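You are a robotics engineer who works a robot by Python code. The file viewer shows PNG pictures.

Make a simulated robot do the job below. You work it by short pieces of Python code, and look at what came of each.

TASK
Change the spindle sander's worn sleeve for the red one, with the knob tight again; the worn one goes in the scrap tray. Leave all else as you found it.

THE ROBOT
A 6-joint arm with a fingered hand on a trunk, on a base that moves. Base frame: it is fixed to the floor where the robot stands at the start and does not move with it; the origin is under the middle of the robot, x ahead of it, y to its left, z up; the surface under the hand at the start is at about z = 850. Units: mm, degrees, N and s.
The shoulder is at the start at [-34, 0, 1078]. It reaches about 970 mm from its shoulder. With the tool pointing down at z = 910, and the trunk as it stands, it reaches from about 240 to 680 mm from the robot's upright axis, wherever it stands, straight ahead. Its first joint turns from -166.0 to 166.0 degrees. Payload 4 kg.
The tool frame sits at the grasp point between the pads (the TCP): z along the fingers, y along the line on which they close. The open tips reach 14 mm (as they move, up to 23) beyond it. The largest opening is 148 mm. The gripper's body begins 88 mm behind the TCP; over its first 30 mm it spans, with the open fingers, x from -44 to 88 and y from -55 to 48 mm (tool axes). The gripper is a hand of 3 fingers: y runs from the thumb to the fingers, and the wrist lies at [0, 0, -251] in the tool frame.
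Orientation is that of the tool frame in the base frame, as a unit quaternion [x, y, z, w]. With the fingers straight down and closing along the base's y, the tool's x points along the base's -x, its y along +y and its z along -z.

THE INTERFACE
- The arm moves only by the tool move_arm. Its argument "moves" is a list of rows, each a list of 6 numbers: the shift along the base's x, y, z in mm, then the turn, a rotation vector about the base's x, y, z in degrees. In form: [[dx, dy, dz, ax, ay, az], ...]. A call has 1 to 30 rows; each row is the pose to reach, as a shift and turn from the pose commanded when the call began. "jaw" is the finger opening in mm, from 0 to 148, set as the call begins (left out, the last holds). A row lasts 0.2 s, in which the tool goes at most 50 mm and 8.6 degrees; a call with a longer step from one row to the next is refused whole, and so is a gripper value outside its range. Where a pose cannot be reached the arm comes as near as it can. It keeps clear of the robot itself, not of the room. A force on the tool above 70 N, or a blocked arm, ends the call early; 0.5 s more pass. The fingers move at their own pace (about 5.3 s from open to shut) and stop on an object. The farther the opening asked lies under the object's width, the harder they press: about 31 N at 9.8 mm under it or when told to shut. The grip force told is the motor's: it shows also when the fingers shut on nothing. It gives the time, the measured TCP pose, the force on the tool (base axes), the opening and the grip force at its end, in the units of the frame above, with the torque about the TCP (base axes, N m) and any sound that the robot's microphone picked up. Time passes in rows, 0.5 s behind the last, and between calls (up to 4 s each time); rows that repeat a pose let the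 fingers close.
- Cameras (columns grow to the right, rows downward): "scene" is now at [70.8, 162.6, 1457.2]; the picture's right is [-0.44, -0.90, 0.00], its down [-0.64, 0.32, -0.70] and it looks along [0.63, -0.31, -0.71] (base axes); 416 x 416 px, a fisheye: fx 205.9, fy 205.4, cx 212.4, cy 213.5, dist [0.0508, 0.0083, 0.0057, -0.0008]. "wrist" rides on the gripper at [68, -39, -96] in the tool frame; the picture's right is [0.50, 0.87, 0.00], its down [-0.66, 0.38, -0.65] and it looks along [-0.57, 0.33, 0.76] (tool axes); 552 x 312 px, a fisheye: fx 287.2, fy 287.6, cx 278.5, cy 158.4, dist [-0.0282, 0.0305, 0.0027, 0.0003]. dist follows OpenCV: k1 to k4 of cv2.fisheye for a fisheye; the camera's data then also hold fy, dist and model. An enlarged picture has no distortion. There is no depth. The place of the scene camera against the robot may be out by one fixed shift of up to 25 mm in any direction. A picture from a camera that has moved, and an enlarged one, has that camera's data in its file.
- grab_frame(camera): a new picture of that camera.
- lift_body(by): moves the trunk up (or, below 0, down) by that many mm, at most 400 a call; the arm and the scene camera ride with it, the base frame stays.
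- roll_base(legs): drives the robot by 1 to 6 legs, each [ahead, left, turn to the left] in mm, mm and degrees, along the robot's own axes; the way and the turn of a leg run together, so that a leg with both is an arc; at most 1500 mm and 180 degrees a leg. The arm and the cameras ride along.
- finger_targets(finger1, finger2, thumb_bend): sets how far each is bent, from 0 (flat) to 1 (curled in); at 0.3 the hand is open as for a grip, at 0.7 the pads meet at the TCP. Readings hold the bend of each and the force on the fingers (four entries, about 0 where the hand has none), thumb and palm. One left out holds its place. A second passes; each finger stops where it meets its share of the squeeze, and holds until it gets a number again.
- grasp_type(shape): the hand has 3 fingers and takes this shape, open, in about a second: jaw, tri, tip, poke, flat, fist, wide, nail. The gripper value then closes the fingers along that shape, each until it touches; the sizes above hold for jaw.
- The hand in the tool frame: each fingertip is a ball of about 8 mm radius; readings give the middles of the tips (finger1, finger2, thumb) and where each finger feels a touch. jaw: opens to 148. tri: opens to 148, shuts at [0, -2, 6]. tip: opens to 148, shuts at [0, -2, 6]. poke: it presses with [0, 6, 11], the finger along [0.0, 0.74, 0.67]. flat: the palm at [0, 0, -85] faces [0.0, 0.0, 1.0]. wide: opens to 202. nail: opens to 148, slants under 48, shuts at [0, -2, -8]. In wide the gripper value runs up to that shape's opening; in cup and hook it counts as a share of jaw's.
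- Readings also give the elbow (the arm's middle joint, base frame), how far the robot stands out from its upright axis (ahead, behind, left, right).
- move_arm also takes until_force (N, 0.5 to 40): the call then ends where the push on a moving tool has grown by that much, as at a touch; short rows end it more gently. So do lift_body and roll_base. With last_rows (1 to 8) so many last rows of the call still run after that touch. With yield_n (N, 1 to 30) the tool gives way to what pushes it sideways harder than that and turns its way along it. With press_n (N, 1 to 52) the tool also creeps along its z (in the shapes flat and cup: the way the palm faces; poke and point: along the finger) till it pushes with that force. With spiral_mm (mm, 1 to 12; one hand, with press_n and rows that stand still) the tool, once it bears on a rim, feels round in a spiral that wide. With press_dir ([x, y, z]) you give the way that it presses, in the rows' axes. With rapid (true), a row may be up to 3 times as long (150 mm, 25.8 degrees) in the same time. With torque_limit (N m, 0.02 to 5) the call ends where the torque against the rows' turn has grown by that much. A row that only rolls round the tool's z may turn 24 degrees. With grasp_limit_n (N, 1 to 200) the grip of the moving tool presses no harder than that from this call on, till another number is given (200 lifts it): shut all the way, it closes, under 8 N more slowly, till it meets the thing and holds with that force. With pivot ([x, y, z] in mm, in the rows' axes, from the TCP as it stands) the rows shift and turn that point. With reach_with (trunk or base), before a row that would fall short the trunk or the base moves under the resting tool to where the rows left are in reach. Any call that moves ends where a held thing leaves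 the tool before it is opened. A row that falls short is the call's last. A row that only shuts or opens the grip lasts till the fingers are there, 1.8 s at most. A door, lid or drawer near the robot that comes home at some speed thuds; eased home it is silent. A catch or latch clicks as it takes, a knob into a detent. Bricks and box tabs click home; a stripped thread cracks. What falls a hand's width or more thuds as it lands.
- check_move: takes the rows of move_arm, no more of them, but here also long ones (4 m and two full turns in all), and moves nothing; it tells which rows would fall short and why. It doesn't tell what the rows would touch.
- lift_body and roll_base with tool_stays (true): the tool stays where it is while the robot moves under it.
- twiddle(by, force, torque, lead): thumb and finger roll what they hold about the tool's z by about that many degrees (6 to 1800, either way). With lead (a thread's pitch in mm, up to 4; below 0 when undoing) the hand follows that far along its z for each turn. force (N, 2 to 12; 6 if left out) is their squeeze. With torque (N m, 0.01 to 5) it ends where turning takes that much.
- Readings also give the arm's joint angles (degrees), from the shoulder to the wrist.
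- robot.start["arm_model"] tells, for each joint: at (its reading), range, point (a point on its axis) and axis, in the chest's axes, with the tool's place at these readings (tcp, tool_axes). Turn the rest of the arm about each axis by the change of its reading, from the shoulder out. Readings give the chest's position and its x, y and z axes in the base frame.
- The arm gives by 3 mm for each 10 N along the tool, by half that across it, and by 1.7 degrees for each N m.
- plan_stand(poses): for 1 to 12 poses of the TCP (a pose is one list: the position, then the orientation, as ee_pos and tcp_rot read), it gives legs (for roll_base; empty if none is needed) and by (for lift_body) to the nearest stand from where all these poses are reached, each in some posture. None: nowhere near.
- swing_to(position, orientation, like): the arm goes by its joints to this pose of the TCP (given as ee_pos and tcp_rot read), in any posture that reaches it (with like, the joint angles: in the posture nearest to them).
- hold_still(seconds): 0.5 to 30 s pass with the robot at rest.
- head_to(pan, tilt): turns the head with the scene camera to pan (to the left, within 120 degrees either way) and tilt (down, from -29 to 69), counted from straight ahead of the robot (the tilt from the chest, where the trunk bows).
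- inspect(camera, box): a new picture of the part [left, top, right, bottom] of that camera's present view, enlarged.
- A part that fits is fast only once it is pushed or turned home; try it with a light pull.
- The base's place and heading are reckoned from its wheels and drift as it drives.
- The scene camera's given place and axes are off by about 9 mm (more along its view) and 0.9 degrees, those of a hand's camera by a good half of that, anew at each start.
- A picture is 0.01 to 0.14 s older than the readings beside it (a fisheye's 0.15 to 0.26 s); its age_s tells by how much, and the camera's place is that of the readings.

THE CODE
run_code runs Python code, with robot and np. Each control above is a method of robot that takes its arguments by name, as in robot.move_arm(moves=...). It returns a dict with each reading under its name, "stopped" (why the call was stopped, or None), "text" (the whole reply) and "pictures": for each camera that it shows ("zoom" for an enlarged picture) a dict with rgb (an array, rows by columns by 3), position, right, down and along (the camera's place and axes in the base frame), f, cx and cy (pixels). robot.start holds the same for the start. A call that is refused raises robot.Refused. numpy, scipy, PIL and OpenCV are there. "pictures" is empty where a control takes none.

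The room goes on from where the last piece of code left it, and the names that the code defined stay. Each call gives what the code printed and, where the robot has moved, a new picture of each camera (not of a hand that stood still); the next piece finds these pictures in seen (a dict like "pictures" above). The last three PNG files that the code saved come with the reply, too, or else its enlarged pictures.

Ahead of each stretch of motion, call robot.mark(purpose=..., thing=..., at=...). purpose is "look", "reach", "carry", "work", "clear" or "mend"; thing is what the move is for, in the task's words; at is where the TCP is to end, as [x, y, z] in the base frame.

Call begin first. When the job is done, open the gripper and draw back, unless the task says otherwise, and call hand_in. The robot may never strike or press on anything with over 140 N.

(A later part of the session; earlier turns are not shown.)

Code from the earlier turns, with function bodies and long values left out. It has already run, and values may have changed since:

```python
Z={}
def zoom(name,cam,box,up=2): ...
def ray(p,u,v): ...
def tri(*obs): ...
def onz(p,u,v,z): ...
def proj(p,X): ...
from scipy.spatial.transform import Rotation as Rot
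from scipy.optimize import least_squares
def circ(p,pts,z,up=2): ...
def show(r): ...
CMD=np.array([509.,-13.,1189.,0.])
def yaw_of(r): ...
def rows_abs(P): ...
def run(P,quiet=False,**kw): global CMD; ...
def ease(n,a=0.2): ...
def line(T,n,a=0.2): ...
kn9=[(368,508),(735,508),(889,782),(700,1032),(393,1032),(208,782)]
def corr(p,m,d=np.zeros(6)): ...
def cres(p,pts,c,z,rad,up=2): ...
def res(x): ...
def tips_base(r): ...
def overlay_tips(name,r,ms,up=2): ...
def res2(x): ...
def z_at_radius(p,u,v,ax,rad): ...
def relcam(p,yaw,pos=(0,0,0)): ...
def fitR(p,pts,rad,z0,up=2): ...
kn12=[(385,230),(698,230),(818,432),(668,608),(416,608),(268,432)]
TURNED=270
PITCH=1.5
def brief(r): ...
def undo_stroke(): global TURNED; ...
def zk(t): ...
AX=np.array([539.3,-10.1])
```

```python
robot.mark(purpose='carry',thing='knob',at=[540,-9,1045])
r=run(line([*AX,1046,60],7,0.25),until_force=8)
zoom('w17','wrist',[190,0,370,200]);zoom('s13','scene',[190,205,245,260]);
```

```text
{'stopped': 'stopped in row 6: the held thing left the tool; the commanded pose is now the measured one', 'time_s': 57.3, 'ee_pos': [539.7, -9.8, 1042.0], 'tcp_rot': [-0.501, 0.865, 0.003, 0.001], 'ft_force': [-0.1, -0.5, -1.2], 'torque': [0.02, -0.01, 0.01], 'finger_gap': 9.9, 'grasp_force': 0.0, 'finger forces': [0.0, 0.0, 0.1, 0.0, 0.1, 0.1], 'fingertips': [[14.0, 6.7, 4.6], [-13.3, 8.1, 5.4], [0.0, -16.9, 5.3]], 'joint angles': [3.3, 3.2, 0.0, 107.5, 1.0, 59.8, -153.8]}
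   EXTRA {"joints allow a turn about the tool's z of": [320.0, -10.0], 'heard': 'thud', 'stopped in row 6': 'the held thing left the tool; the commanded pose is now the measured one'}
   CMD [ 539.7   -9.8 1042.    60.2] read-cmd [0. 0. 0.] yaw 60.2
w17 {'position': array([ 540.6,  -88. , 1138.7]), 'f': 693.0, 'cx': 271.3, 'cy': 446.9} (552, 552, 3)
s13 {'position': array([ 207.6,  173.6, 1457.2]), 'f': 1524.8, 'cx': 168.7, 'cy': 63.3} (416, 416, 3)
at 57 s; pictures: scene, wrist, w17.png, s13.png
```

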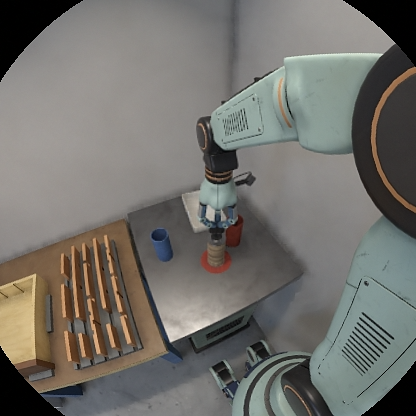

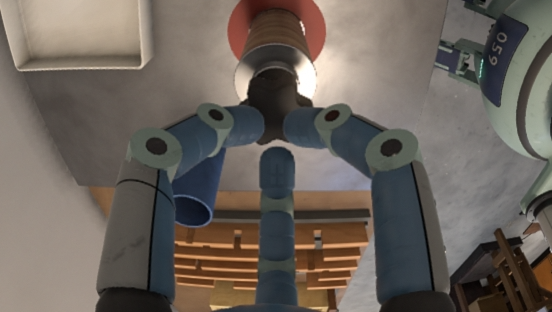

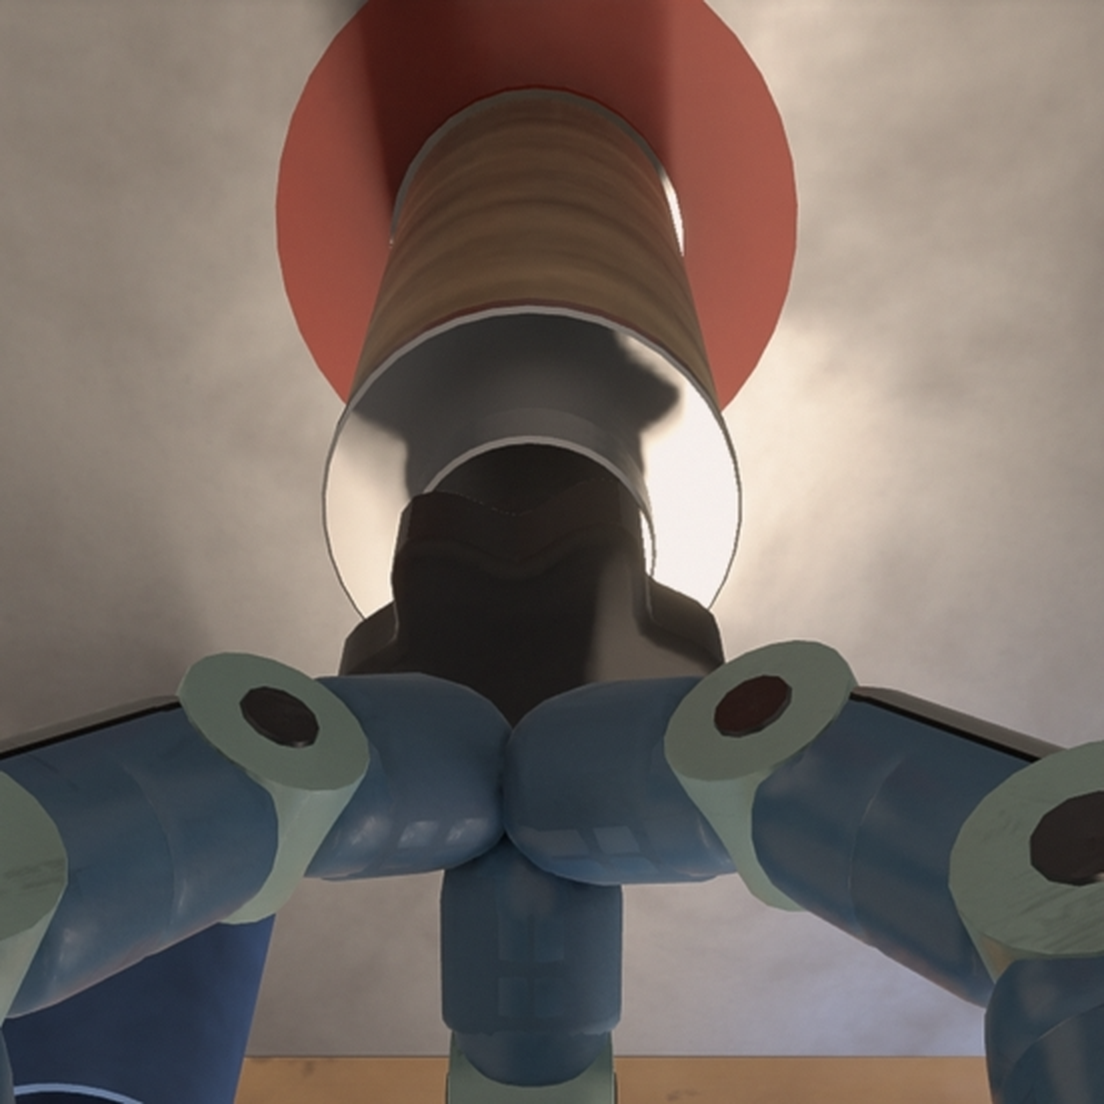

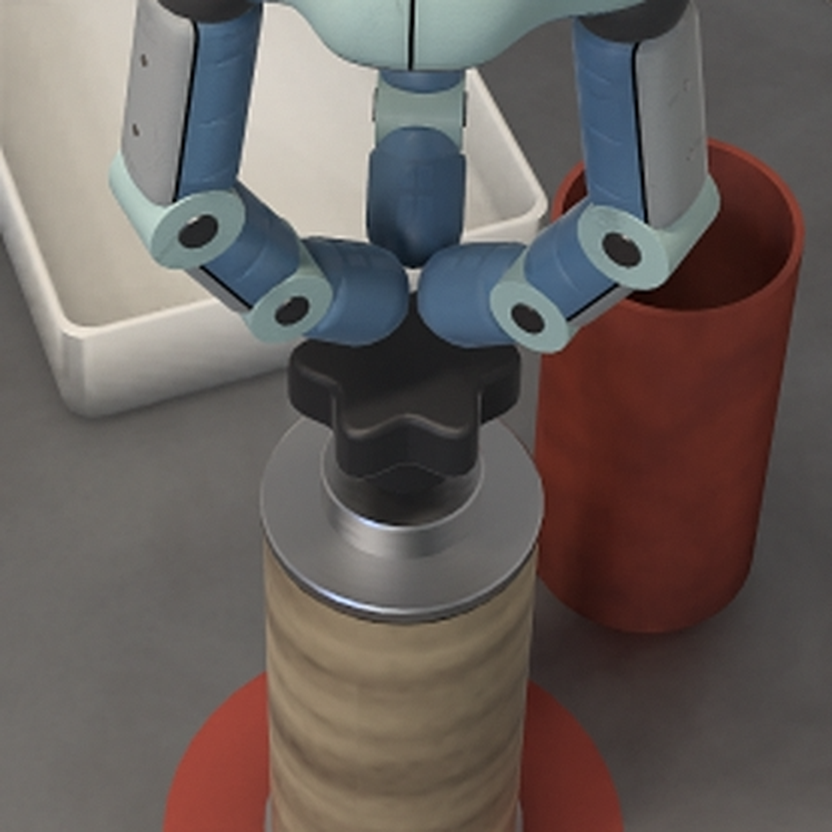

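```python
robot.mark(purpose='mend',thing='knob',at=[540,-9,1042])
r=run([CMD.copy()],jaw=52)
zoom('w18','wrist',[215,45,340,170]);zoom('s14','scene',[195,215,240,260]);
```

```text
{'stopped': None, 'time_s': 58.1, 'ee_pos': [539.8, -9.7, 1041.8], 'tcp_rot': [-0.501, 0.865, 0.003, 0.001], 'ft_force': [-0.6, 0.2, -0.2], 'torque': [0.0, -0.01, 0.02], 'finger_gap': 49.6, 'grasp_force': 0.0, 'finger forces': [0.0, 0.0, 0.1, 0.1, 0.0, 0.0], 'fingertips': [[29.2, 18.0, 6.4], [-29.5, 16.9, 6.0], [0.2, -34.2, 5.3]], 'joint angles': [3.3, 3.3, 0.0, 107.5, 0.9, 59.8, -153.8]}
   EXTRA {'mean force': [0.08, -0.02, 0.11], "joints allow a turn about the tool's z of": [320.0, -10.0]}
   CMD [ 539.7   -9.8 1042.    60.2] read-cmd [ 0.1  0.1 -0.2] yaw 60.2
w18 {'position': array([ 540.9,  -87.9, 1138.5]), 'f': 1174.7, 'cx': 280.3, 'cy': 501.8} (552, 552, 3)
s14 {'position': array([ 207.7,  173.6, 1457.2]), 'f': 1551.9, 'cx': 168.0, 'cy': 22.9} (416, 416, 3)
at 58 s; pictures: scene, wrist, w18.png, s14.png
```

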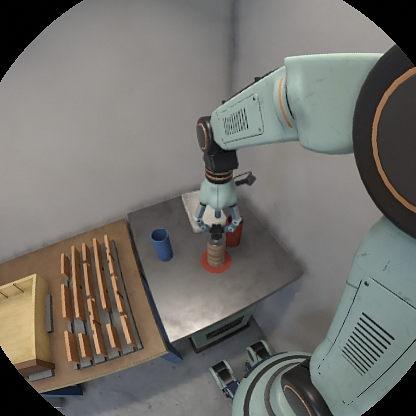

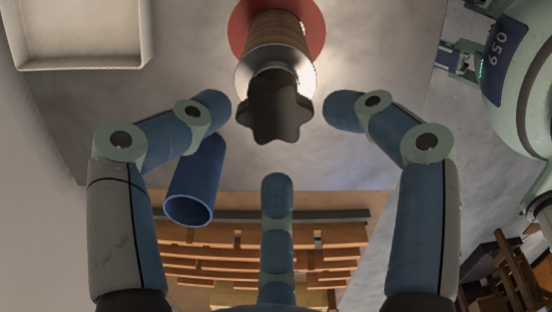

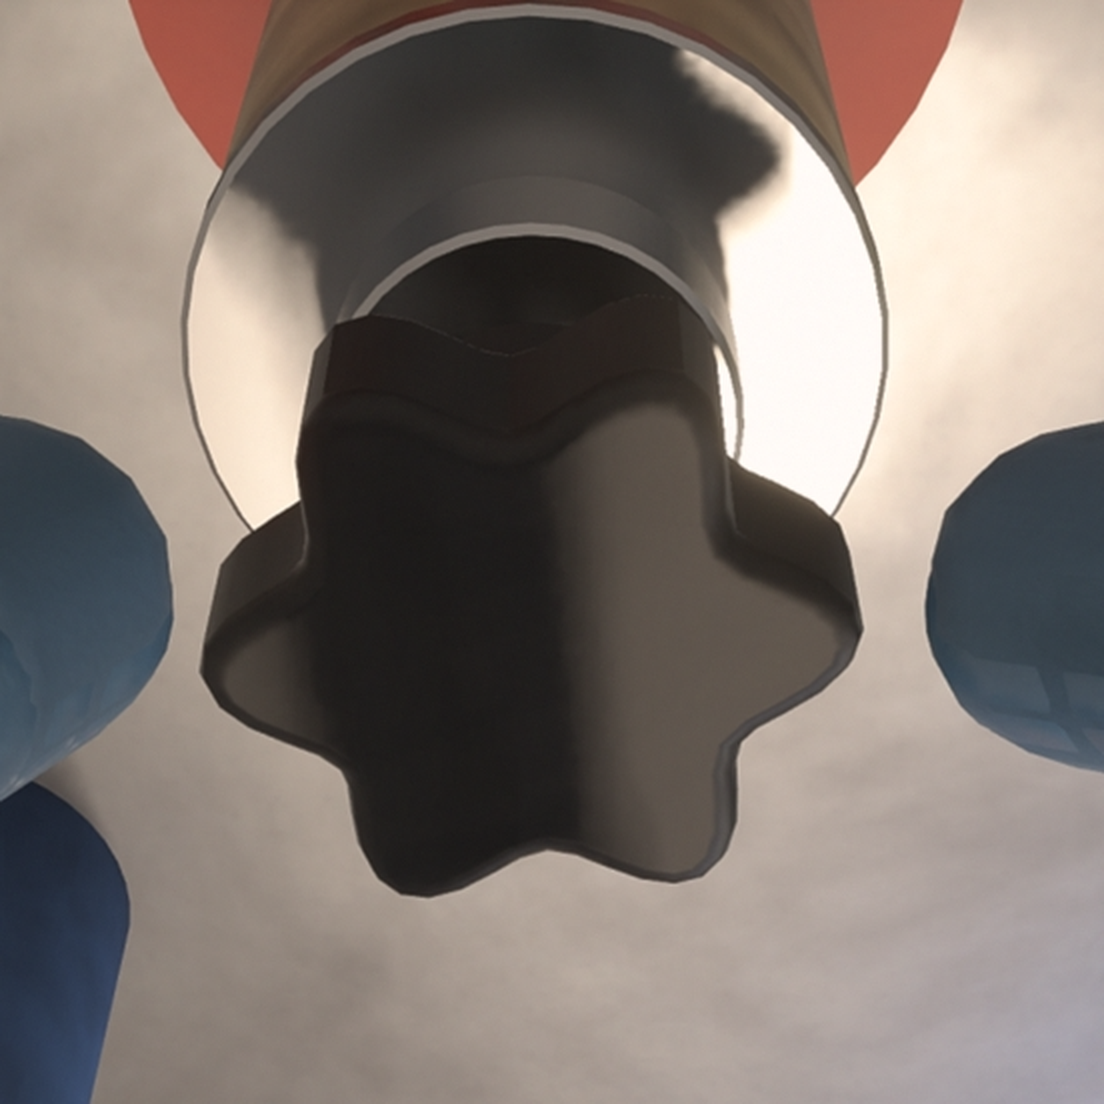

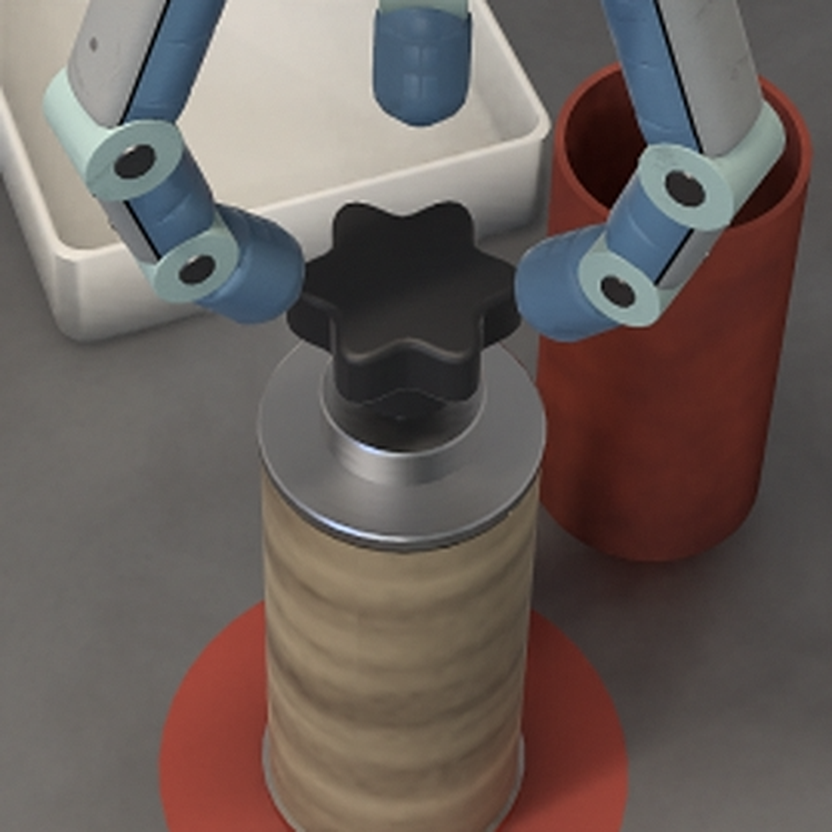

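```python
def knob_pose(p,pts,z0,up=2):
    c=circ(p,pts,z0,up)[0];X=np.array([onz(p,u/up,v/up,z0) for u,v in pts]);an=np.arctan2(X[:,1]-c[1],X[:,0]-c[0])
    a0=np.angle(np.exp(6j*an).mean())/6;an=a0+np.round((an-a0)/(np.pi/3))*np.pi/3
    L=21.6*np.stack([np.cos(an),np.sin(an),0*an],1)
    f=lambda x:(((proj(p,Rot.from_rotvec(np.radians(x[3:])).apply(L)+x[:3])+.5)*up-.5)-np.array(pts)).ravel()
    s=least_squares(f,[c[0],c[1],z0,0,0,0]);x=s.x.copy();x[5]=(x[5]+np.degrees(a0))%60
    return x.round(1),np.abs(s.fun).max().round(1)
kn18=[(325,402),(686,375),(862,630),(700,877),(402,893),(201,668)]
p=relcam(Z['w18'],60.2)
print(knob_pose(p,kn18,-30),fitR(p,kn18,21.6,-30))
w18=[(252,530),(205,445),(182,330),(200,225),(255,130),(380,35),(530,4),(680,32),(795,112),(860,210),(888,330),(870,440),(835,515)]
print('washer',fitR(p,w18,27.6,-70))
print('ref',knob_pose(relcam(Z['w12'],-210),kn12,0),knob_pose(relcam(Z['w9'],-210),kn9,-44))
print('w16',knob_pose(relcam(Z['w16'],60),[(402,695),(668,695),(765,860),(640,1008),(426,1008),(300,860)],0))
print('w15',knob_pose(relcam(Z['w15'],60),[(410,688),(672,690),(768,855),(645,1000),(432,998),(307,850)],0))
```

```text
(array([  1.5,   2.3, -31.7,   0.6,   0. ,   4.4]), np.float64(5.3)) (array([  1.4 ,   2.12, -31.27]), np.float64(0.1))
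washer (array([  1.55,   1.8 , -73.09]), np.float64(0.13))
ref (array([ 1.8, -0.7, -0.4,  0.1, -0.9, 30.2]), np.float64(3.7)) (array([ -7.2,  -3.3, -45.6,   0. ,   2. ,  30.2]), np.float64(5.1))
w16 (array([ 0.2,  1. ,  0.9, -1.1, -0.9, 59.6]), np.float64(4.5))
w15 (array([-0.3,  1.2, -0.5, -1.4,  0. , 59.6]), np.float64(4.6))
at 58 s; pictures: none, as the robot has not moved
```

```python
AX=np.array([541.2,-8.5])
robot.mark(purpose='mend',thing='knob',at=[541,-8.5,1009.5])
r=run(line([*AX,1009.5,64.4],5),quiet=True);brief(r)
r=run([CMD.copy()],jaw=0,grasp_limit_n=8)
zoom('w19','wrist',[200,60,355,215]);zoom('s15','scene',[195,215,240,260]);
```

```text
None 59.6 pos [541.5, -8.2, 1009.5] F [-0.2, 0.3, -0.7] T [0.0, -0.04, 0.0] gap 49.9 [0.0, 0.0, 0.0, 0.0, 0.1, 0.1] CMD [ 541.2   -8.5 1009.5   64.4] {}
{'stopped': None, 'time_s': 60.9, 'ee_pos': [541.5, -8.8, 1009.0], 'tcp_rot': [-0.531, 0.847, 0.003, 0.001], 'ft_force': [1.0, -0.5, 0.6], 'torque': [-0.03, 0.0, 0.01], 'finger_gap': 31.5, 'grasp_force': 5.4, 'finger forces': [5.6, 4.9, 0.0, 0.0, 7.0, 0.0], 'fingertips': [[21.9, 12.8, 6.0], [-20.6, 11.4, 5.8], [0.5, -23.9, 5.7]], 'joint angles': [3.0, 5.9, 0.0, 109.9, 0.9, 54.9, -157.6]}
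   EXTRA {'mean force': [0.24, -0.47, 0.19], 'touch': [[17.1, 9.8, 5.7], [-15.9, 8.6, 5.8], [-0.4, -19.1, 5.6]], "joints allow a turn about the tool's z of": [330.0, -10.0]}
   CMD [ 541.2   -8.5 1009.5   64.4] read-cmd [ 0.3 -0.3 -0.5] yaw 64.2
w19 {'position': array([ 547.3,  -86.5, 1104.4]), 'f': 952.7, 'cx': 279.7, 'cy': 353.1} (552, 552, 3)
s15 {'position': array([ 207.8,  173.5, 1457.2]), 'f': 1551.9, 'cx': 168.0, 'cy': 22.9} (416, 416, 3)
at 61 s; pictures: scene, wrist, w19.png, s15.png
```

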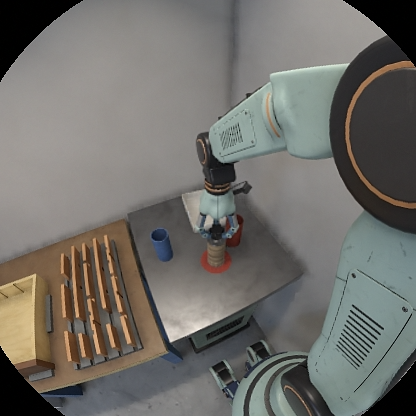

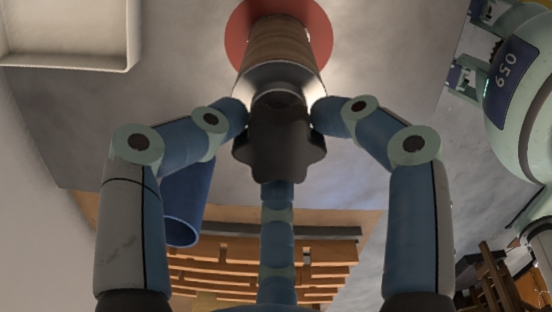

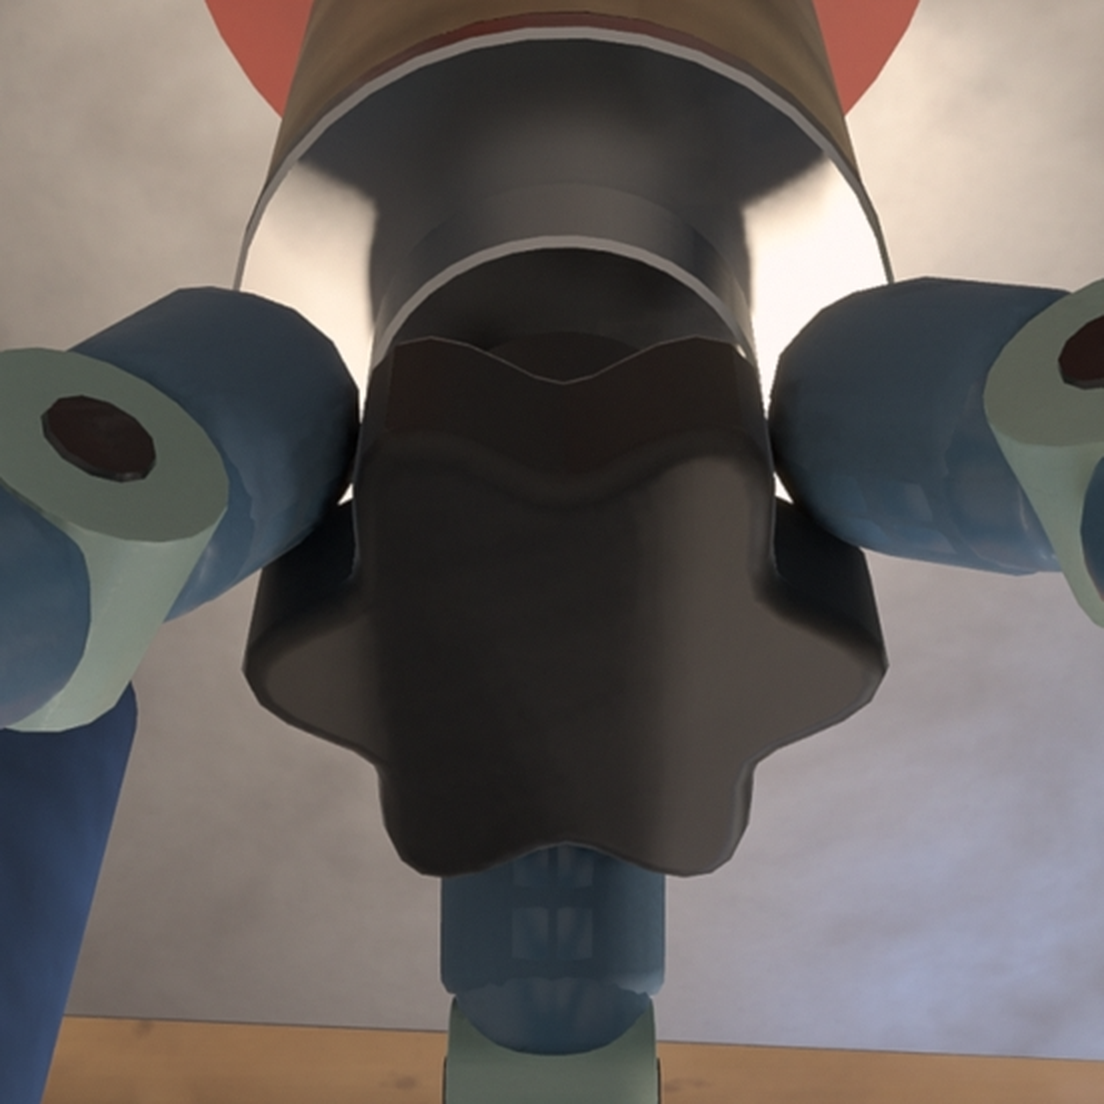

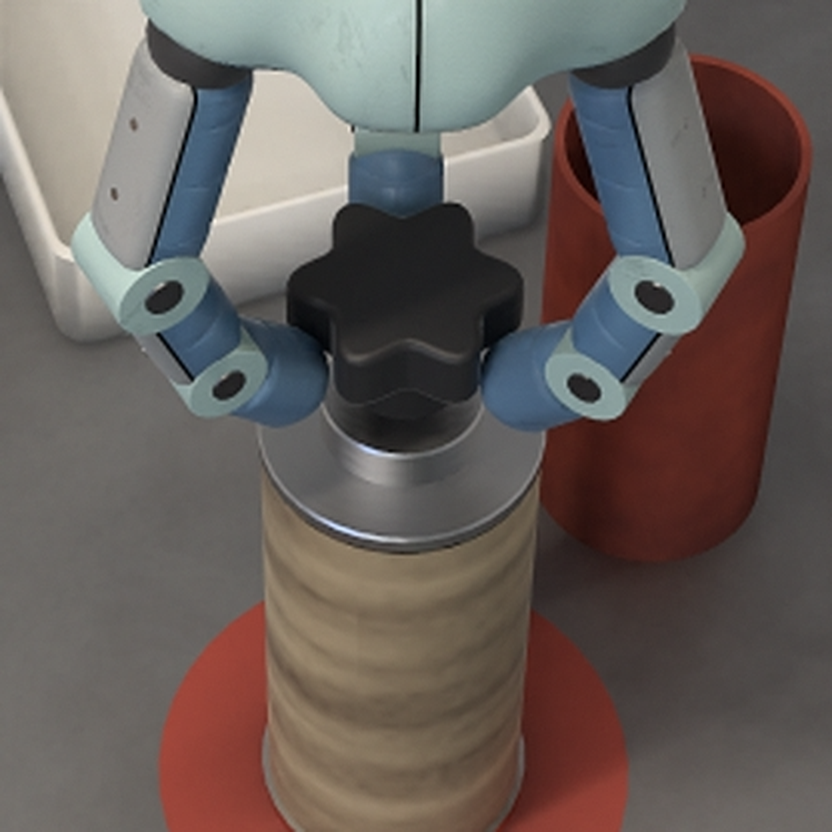

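```python
print(knob_pose(relcam(Z['w19'],64.4),[(385,432),(745,430),(887,665),(712,872),(420,872),(243,665)],0))
robot.mark(purpose='carry',thing='knob',at=[541,-8.5,1028])
r=run(line([*AX,1028,64.4],7,0.25),until_force=5)
zoom('w20','wrist',[200,60,355,215]);zoom('s16','scene',[195,215,240,260]);
```

```text
(array([-1.1,  1. ,  1.2,  0.8,  0. ,  4.7]), np.float64(5.1))
{'stopped': "stopped in row 3: the force on the tool changed by as much as was asked; the commanded pose now lies on the row's line, as far along as the tool got", 'time_s': 62.1, 'ee_pos': [541.1, -8.4, 1010.5], 'tcp_rot': [-0.531, 0.847, 0.002, 0.001], 'ft_force': [1.8, -0.4, -0.6], 'torque': [-0.02, -0.04, 0.0], 'finger_gap': 32.2, 'grasp_force': 7.7, 'finger forces': [7.6, 6.5, 0.0, 0.1, 9.4, 0.0], 'fingertips': [[21.9, 12.8, 6.0], [-20.6, 11.4, 5.8], [0.5, -23.9, 5.7]], 'joint angles': [3.0, 5.7, 0.0, 110.0, 0.9, 54.9, -157.5]}
   EXTRA {'touch': [[16.9, 9.7, 5.3], [-16.3, 8.7, 6.1], [-0.1, -19.0, 5.7]], "joints allow a turn about the tool's z of": [330.0, -10.0], 'stopped in row 3': "the force on the tool changed by as much as was asked; the commanded pose now lies on the row's line, as far along as the tool got"}
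   CMD [ 541.1   -8.4 1010.5   64.2] read-cmd [0. 0. 0.] yaw 64.2
w20 {'position': array([ 548.4,  -86.7, 1105.6]), 'f': 952.7, 'cx': 279.7, 'cy': 353.1} (552, 552, 3)
s16 {'position': array([ 208. ,  173.4, 1457.2]), 'f': 1551.9, 'cx': 168.0, 'cy': 22.9} (416, 416, 3)
at 62 s; pictures: scene, wrist, w20.png, s16.png
```

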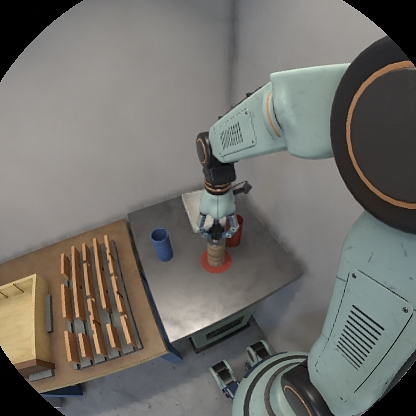

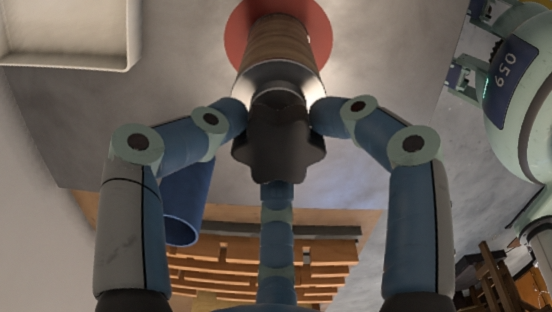

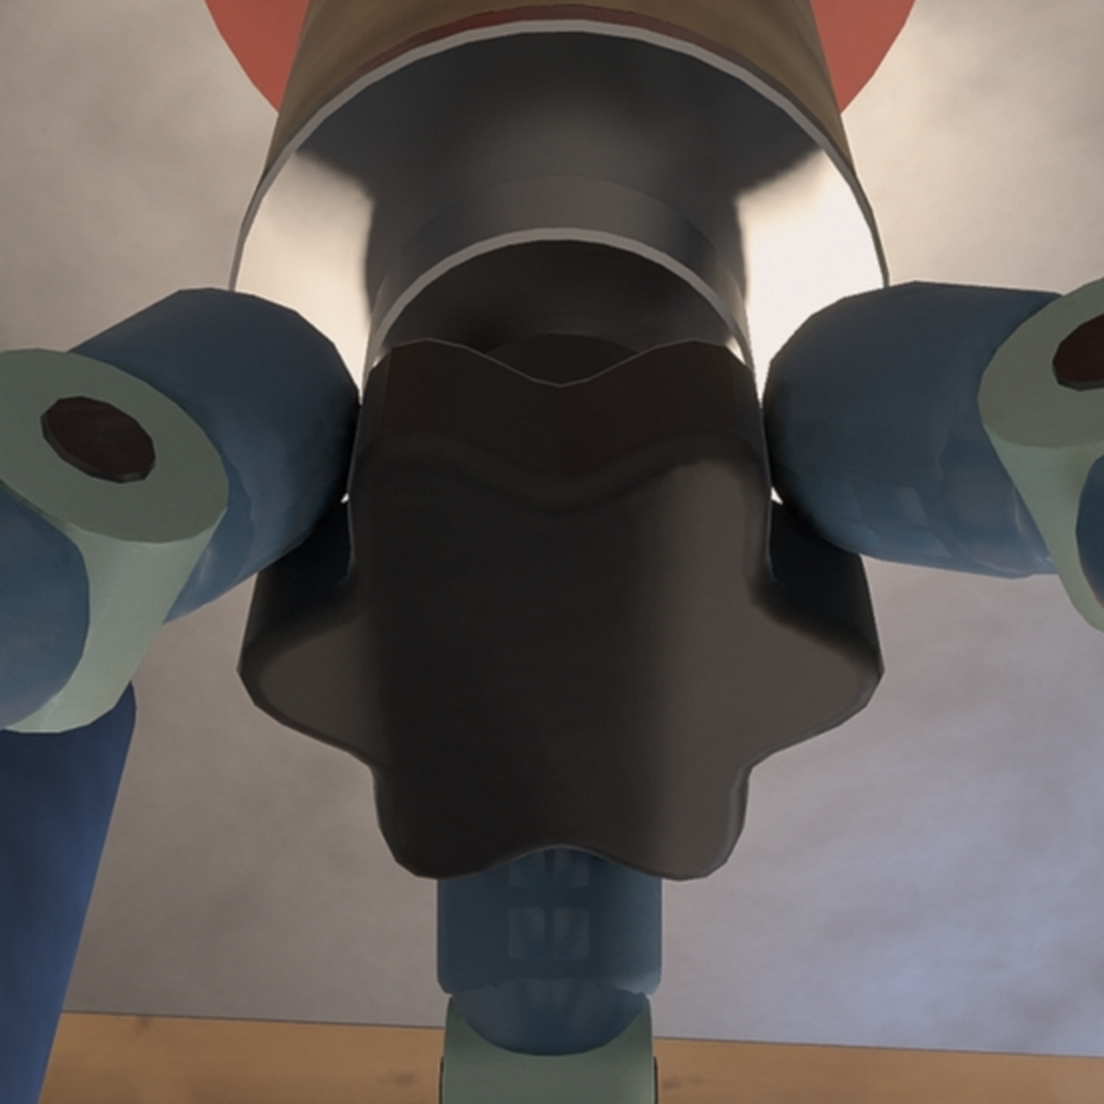

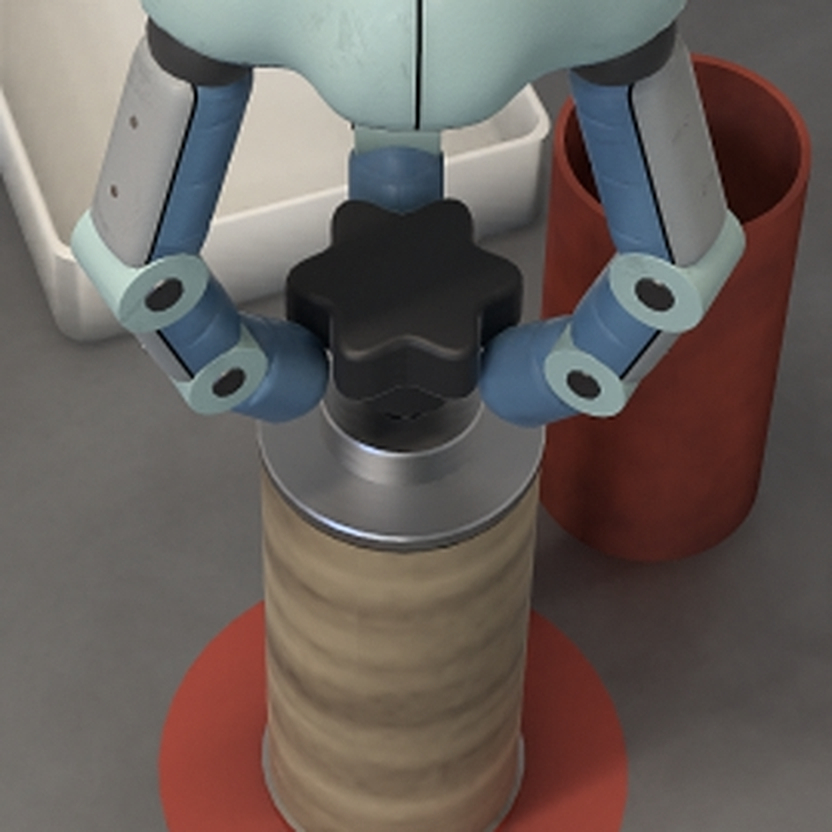

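```python
robot.mark(purpose='carry',thing='knob',at=[541,-8.5,1028])
r=run(line([541.4,-8.5,1028,71],7,0.25),until_force=6)
zoom('w21','wrist',[200,60,355,215]);zoom('s17','scene',[195,215,240,260]);
```

```text
{'stopped': None, 'time_s': 63.8, 'ee_pos': [541.4, -8.5, 1029.7], 'tcp_rot': [-0.582, 0.813, 0.001, 0.0], 'ft_force': [-0.2, -0.3, -0.2], 'torque': [-0.02, 0.0, -0.02], 'finger_gap': 32.0, 'grasp_force': 5.8, 'finger forces': [5.6, 5.2, 0.0, 0.0, 6.6, 0.0], 'fingertips': [[21.9, 12.8, 6.0], [-20.6, 11.4, 5.8], [0.5, -23.9, 5.7]], 'joint angles': [2.9, 4.4, 0.0, 108.5, 0.8, 57.6, -164.4]}
   EXTRA {'touch': [[17.0, 11.0, 6.0], [-16.9, 8.5, 5.7], [-0.2, -19.4, 5.7]], "joints allow a turn about the tool's z of": [330.0, 0.0]}
   CMD [ 541.4   -8.5 1028.    71. ] read-cmd [0.  0.  1.7] yaw 71.2
w21 {'position': array([ 556.4,  -84.3, 1124.6]), 'f': 952.7, 'cx': 279.7, 'cy': 353.1} (552, 552, 3)
s17 {'position': array([ 207.7,  173.6, 1457.2]), 'f': 1551.9, 'cx': 168.0, 'cy': 22.9} (416, 416, 3)
at 64 s; pictures: scene, wrist, w21.png, s17.png
```

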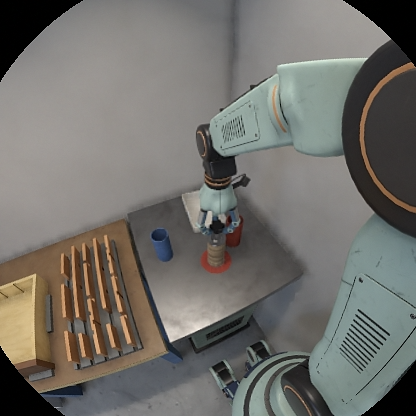

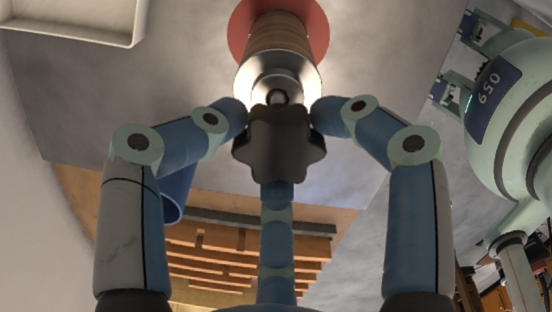

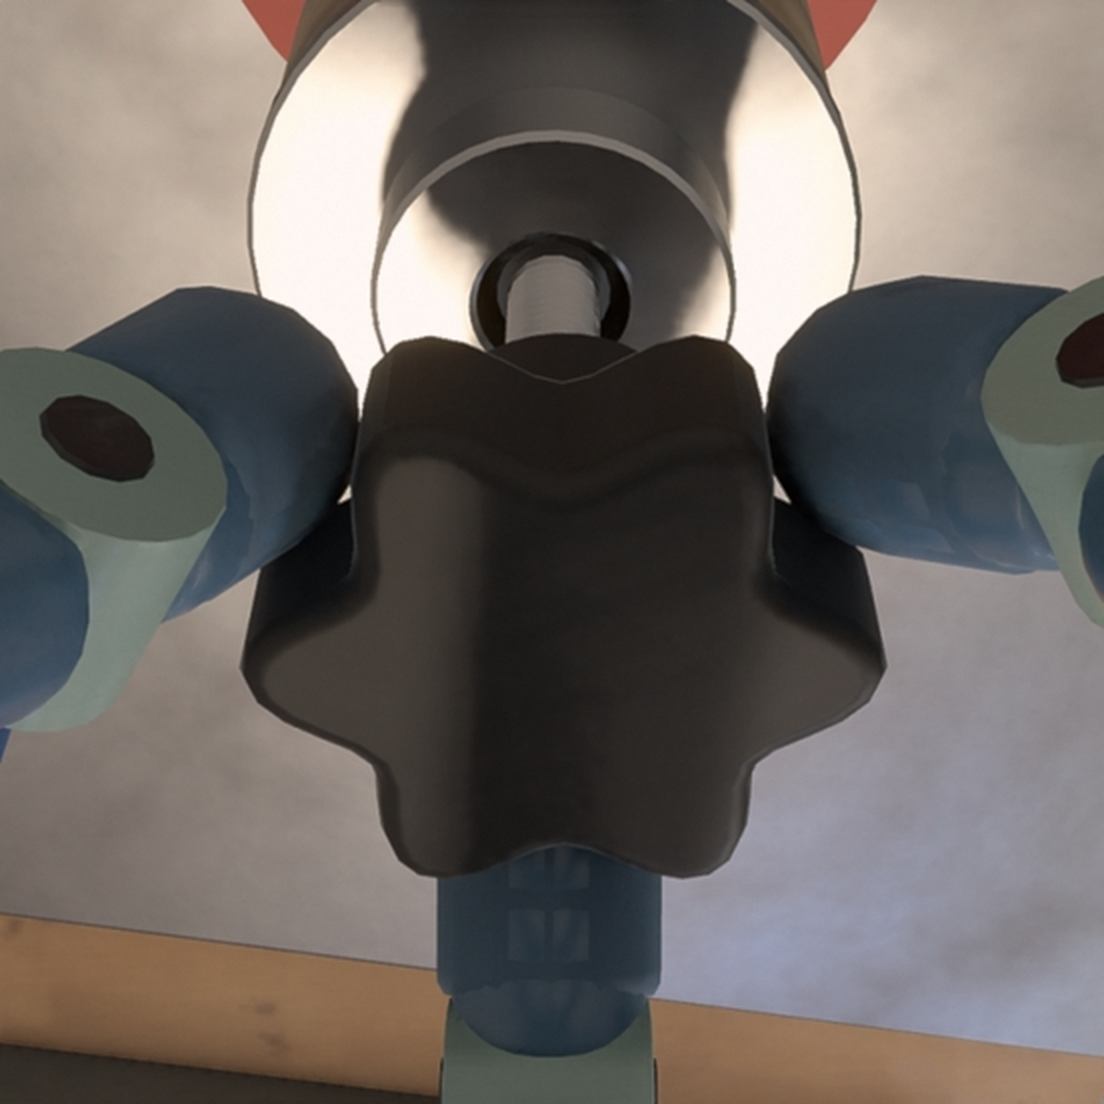

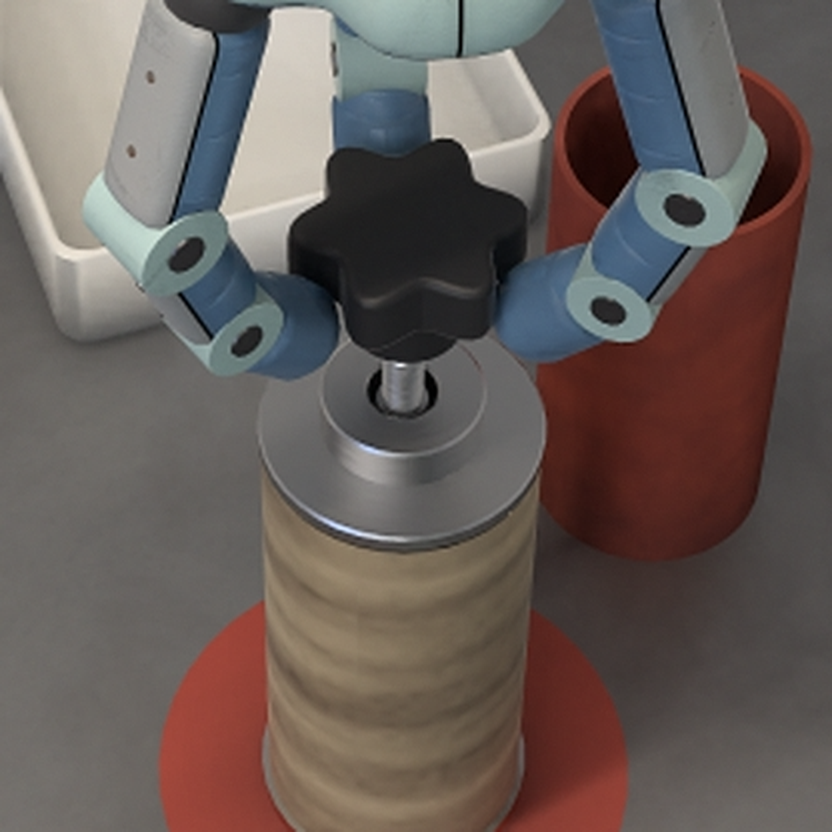

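```python
robot.mark(purpose='carry',thing='knob',at=[541,-8.5,1050])
r=run(line([541.4,-8.5,1048,60],6,0.25),until_force=6)
zoom('w22','wrist',[200,30,355,195]);zoom('s18','scene',[195,215,240,260]);
```

```text
{'stopped': None, 'time_s': 65.3, 'ee_pos': [540.0, -7.7, 1048.4], 'tcp_rot': [-0.503, 0.864, 0.001, 0.002], 'ft_force': [-0.3, 0.4, -0.9], 'torque': [0.02, 0.05, -0.01], 'finger_gap': 32.0, 'grasp_force': 5.7, 'finger forces': [5.6, 5.2, 0.0, 0.0, 6.6, 0.0], 'fingertips': [[21.9, 12.8, 6.0], [-20.6, 11.4, 5.8], [0.5, -23.9, 5.7]], 'joint angles': [3.0, 3.0, 0.0, 106.8, 0.9, 60.6, -153.6]}
   EXTRA {'touch': [[17.2, 10.7, 6.0], [-16.6, 8.9, 6.6], [0.3, -19.7, 5.7]], "joints allow a turn about the tool's z of": [320.0, -10.0]}
   CMD [ 541.4   -8.5 1048.    60. ] read-cmd [-1.4  0.8  0.4] yaw 60.4
w22 {'position': array([ 541.2,  -85.5, 1142.8]), 'f': 880.2, 'cx': 279.4, 'cy': 436.0} (552, 552, 3)
s18 {'position': array([ 207.7,  173.6, 1457.2]), 'f': 1551.9, 'cx': 168.0, 'cy': 22.9} (416, 416, 3)
at 65 s; pictures: scene, wrist, w22.png, s18.png
```

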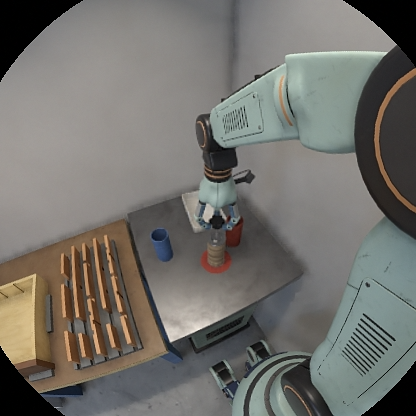

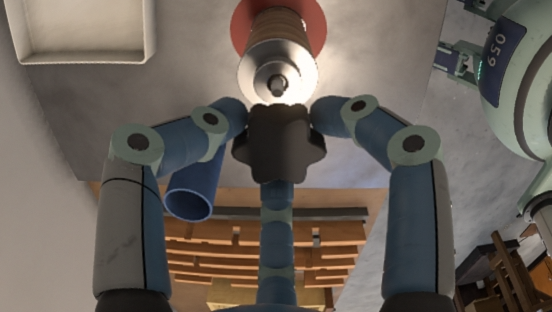

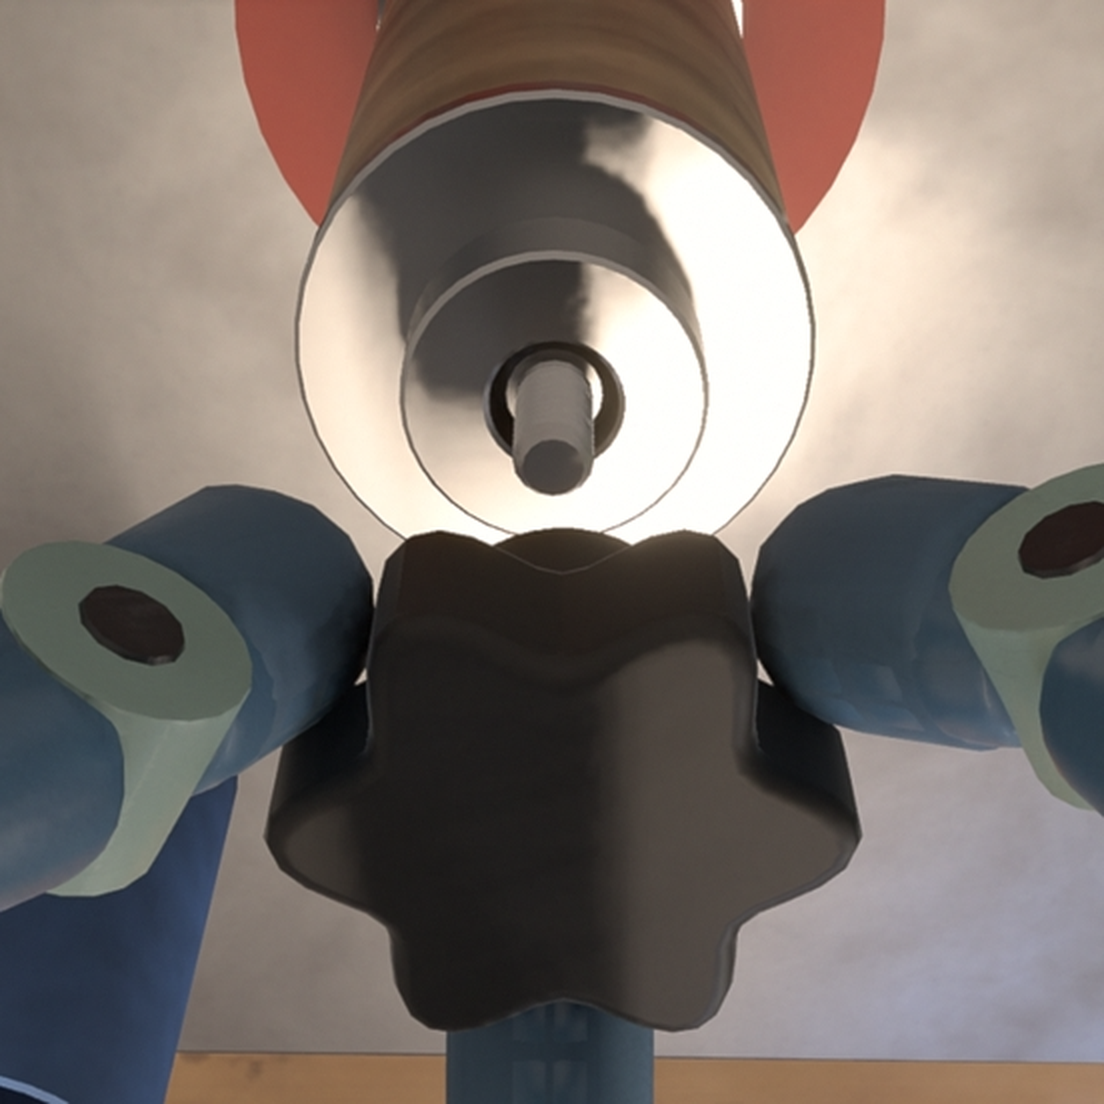

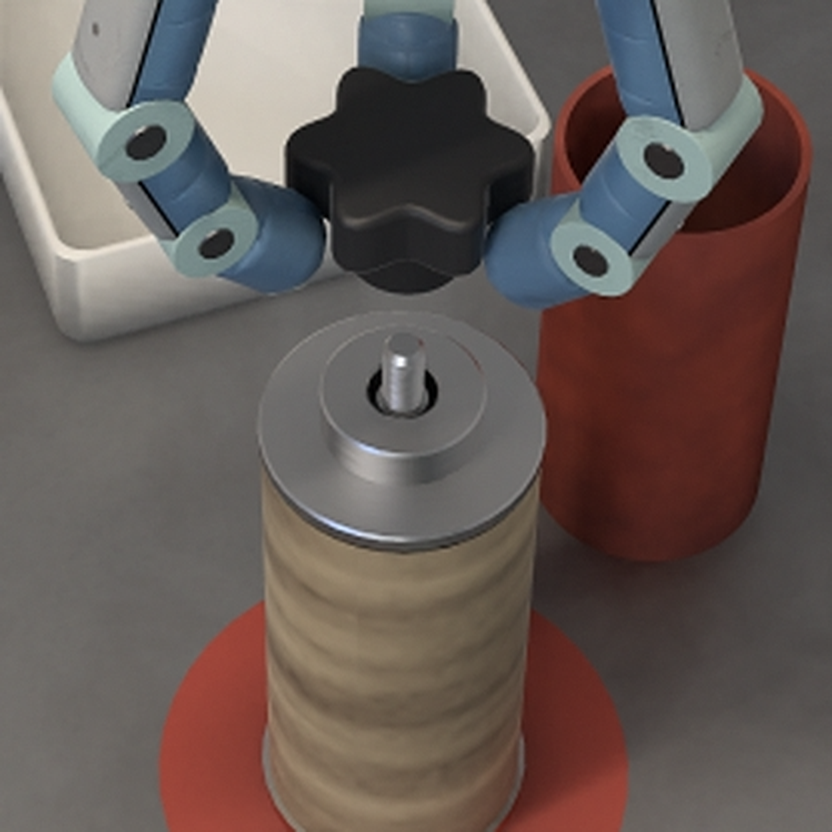

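```python
from scipy.interpolate import BSpline
def curve(ctrl,n,a=0.2):
    "smooth path from CMD through control points (clamped B-spline), eased by arc length"
    C=np.array([CMD]+[np.array(c,float) for c in ctrl]);k=min(2,len(C)-1)
    t=np.r_[[0]*k,np.linspace(0,1,len(C)-k+1),[1]*k];S=BSpline(t,C,k)(np.linspace(0,1,600))
    d=np.diff(S,axis=0);L=np.r_[0,np.cumsum(np.sqrt((d[:,:3]**2).sum(1)+(3.5*d[:,3])**2))]
    return [np.array([np.interp(s*L[-1],L,S[:,j]) for j in range(4)]) for s in ease(n,a)]
def steps(P):
    d=np.diff(np.array([CMD]+list(P)),axis=0);return np.linalg.norm(d[:,:3],axis=1).max().round(1),np.abs(d[:,3]).max().round(1)
KP=np.array([445.,75.])
P=curve([[500,30,1052,45],[*KP,1030,15],[*KP,885,0]],13)
print(steps(P),robot.check_move(moves=rows_abs(P))['text']);print(np.array(P).round(0))
p=relcam(Z['w22'],60)
print('washer',fitR(p,[(405,535),(320,420),(295,330),(320,225),(410,130),(555,89),(700,130),(790,230),(815,330),(790,440),(720,533)],27.6,-80))
print('hub',fitR(p,[(401,395),(425,315),(490,262),(555,250),(620,263),(685,320),(709,400),(685,480),(620,527),(490,527),(425,475)],15.6,-70))
```

```text
(np.float64(29.5), np.float64(7.5)) every row is in reach
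fingertips at the last pose, as now bent (base frame): [[423.0, 88.0, 879.0], [466.0, 87.0, 879.0], [446.0, 51.0, 879.0]]
[[ 538.   -5. 1048.   59.]
 [ 528.    4. 1049.   55.]
 [ 512.   18. 1049.   49.]
 [ 496.   32. 1047.   42.]
 [ 481.   45. 1044.   34.]
 [ 467.   57. 1037.   27.]
 [ 457.   65. 1019.   20.]
 [ 451.   70.  994.   15.]
 [ 448.   73.  966.   10.]
 [ 446.   74.  937.    6.]
 [ 445.   75.  909.    3.]
 [ 445.   75.  891.    1.]
 [ 445.   75.  885.    0.]]
washer (array([ -0.17,   0.44, -79.02]), np.float64(0.69))
hub (array([ -0.05,  -0.89, -65.43]), np.float64(0.29))
at 65 s; pictures: scene, wrist
```

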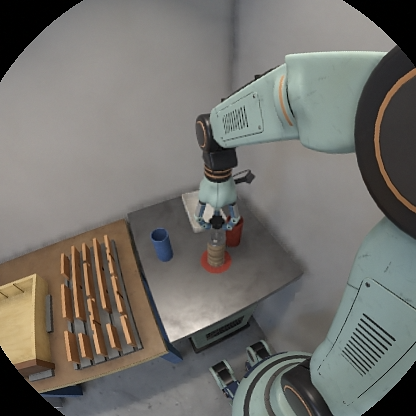

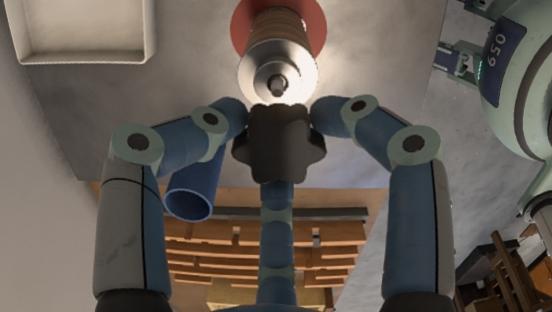

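```python
robot.mark(purpose='carry',thing='knob',at=[445,75,874])
P=curve([[500,30,1052,45],[*KP,1030,15],[*KP,881,0]],14)
r=run(P,quiet=True);brief(r)
if not r['stopped']:
    r=run([[*KP,881-1.0*i,0] for i in range(1,16)],until_force=2.5)
zoom('w23','wrist',[200,60,355,215]);zoom('s19','scene',[165,245,235,315]);
```

```text
None 68.7 pos [444.6, 74.2, 884.3] F [-0.1, 0.2, -0.9] T [0.03, 0.0, 0.01] gap 33.0 [6.2, 5.0, 0.0, 0.0, 6.7, 0.0] CMD [445.  75. 881.   0.] {}
{'stopped': "stopped in row 13: the force on the tool changed by as much as was asked; the commanded pose now lies on the row's line, as far along as the tool got", 'time_s': 71.8, 'ee_pos': [445.8, 75.0, 871.4], 'tcp_rot': [-0.002, 1.0, 0.002, 0.001], 'ft_force': [0.0, -0.7, 1.0], 'torque': [0.01, -0.01, 0.03], 'finger_gap': 32.5, 'grasp_force': 7.0, 'finger forces': [6.5, 5.7, 0.0, 0.0, 7.4, 0.1], 'fingertips': [[21.9, 12.8, 6.0], [-20.6, 11.4, 5.8], [0.5, -23.9, 5.7]], 'joint angles': [-10.7, 10.5, 0.0, 134.4, -3.7, 25.5, -76.3]}
   EXTRA {'touch': [[17.0, 10.4, 6.4], [-16.8, 8.8, 5.9], [0.1, -19.2, 5.7]], "joints allow a turn about the tool's z of": [250.0, -90.0], 'stopped in row 13': "the force on the tool changed by as much as was asked; the commanded pose now lies on the row's line, as far along as the tool got"}
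   CMD [445.8  75.  871.4   0.2] read-cmd [0. 0. 0.] yaw 0.2
w23 {'position': array([377.2,  35. , 966.4]), 'f': 952.7, 'cx': 279.7, 'cy': 353.1} (552, 552, 3)
s19 {'position': array([ 207.6,  173.6, 1457.2]), 'f': 1079.3, 'cx': 279.5, 'cy': -166.7} (416, 416, 3)
at 72 s; pictures: scene, wrist, w23.png, s19.png
```

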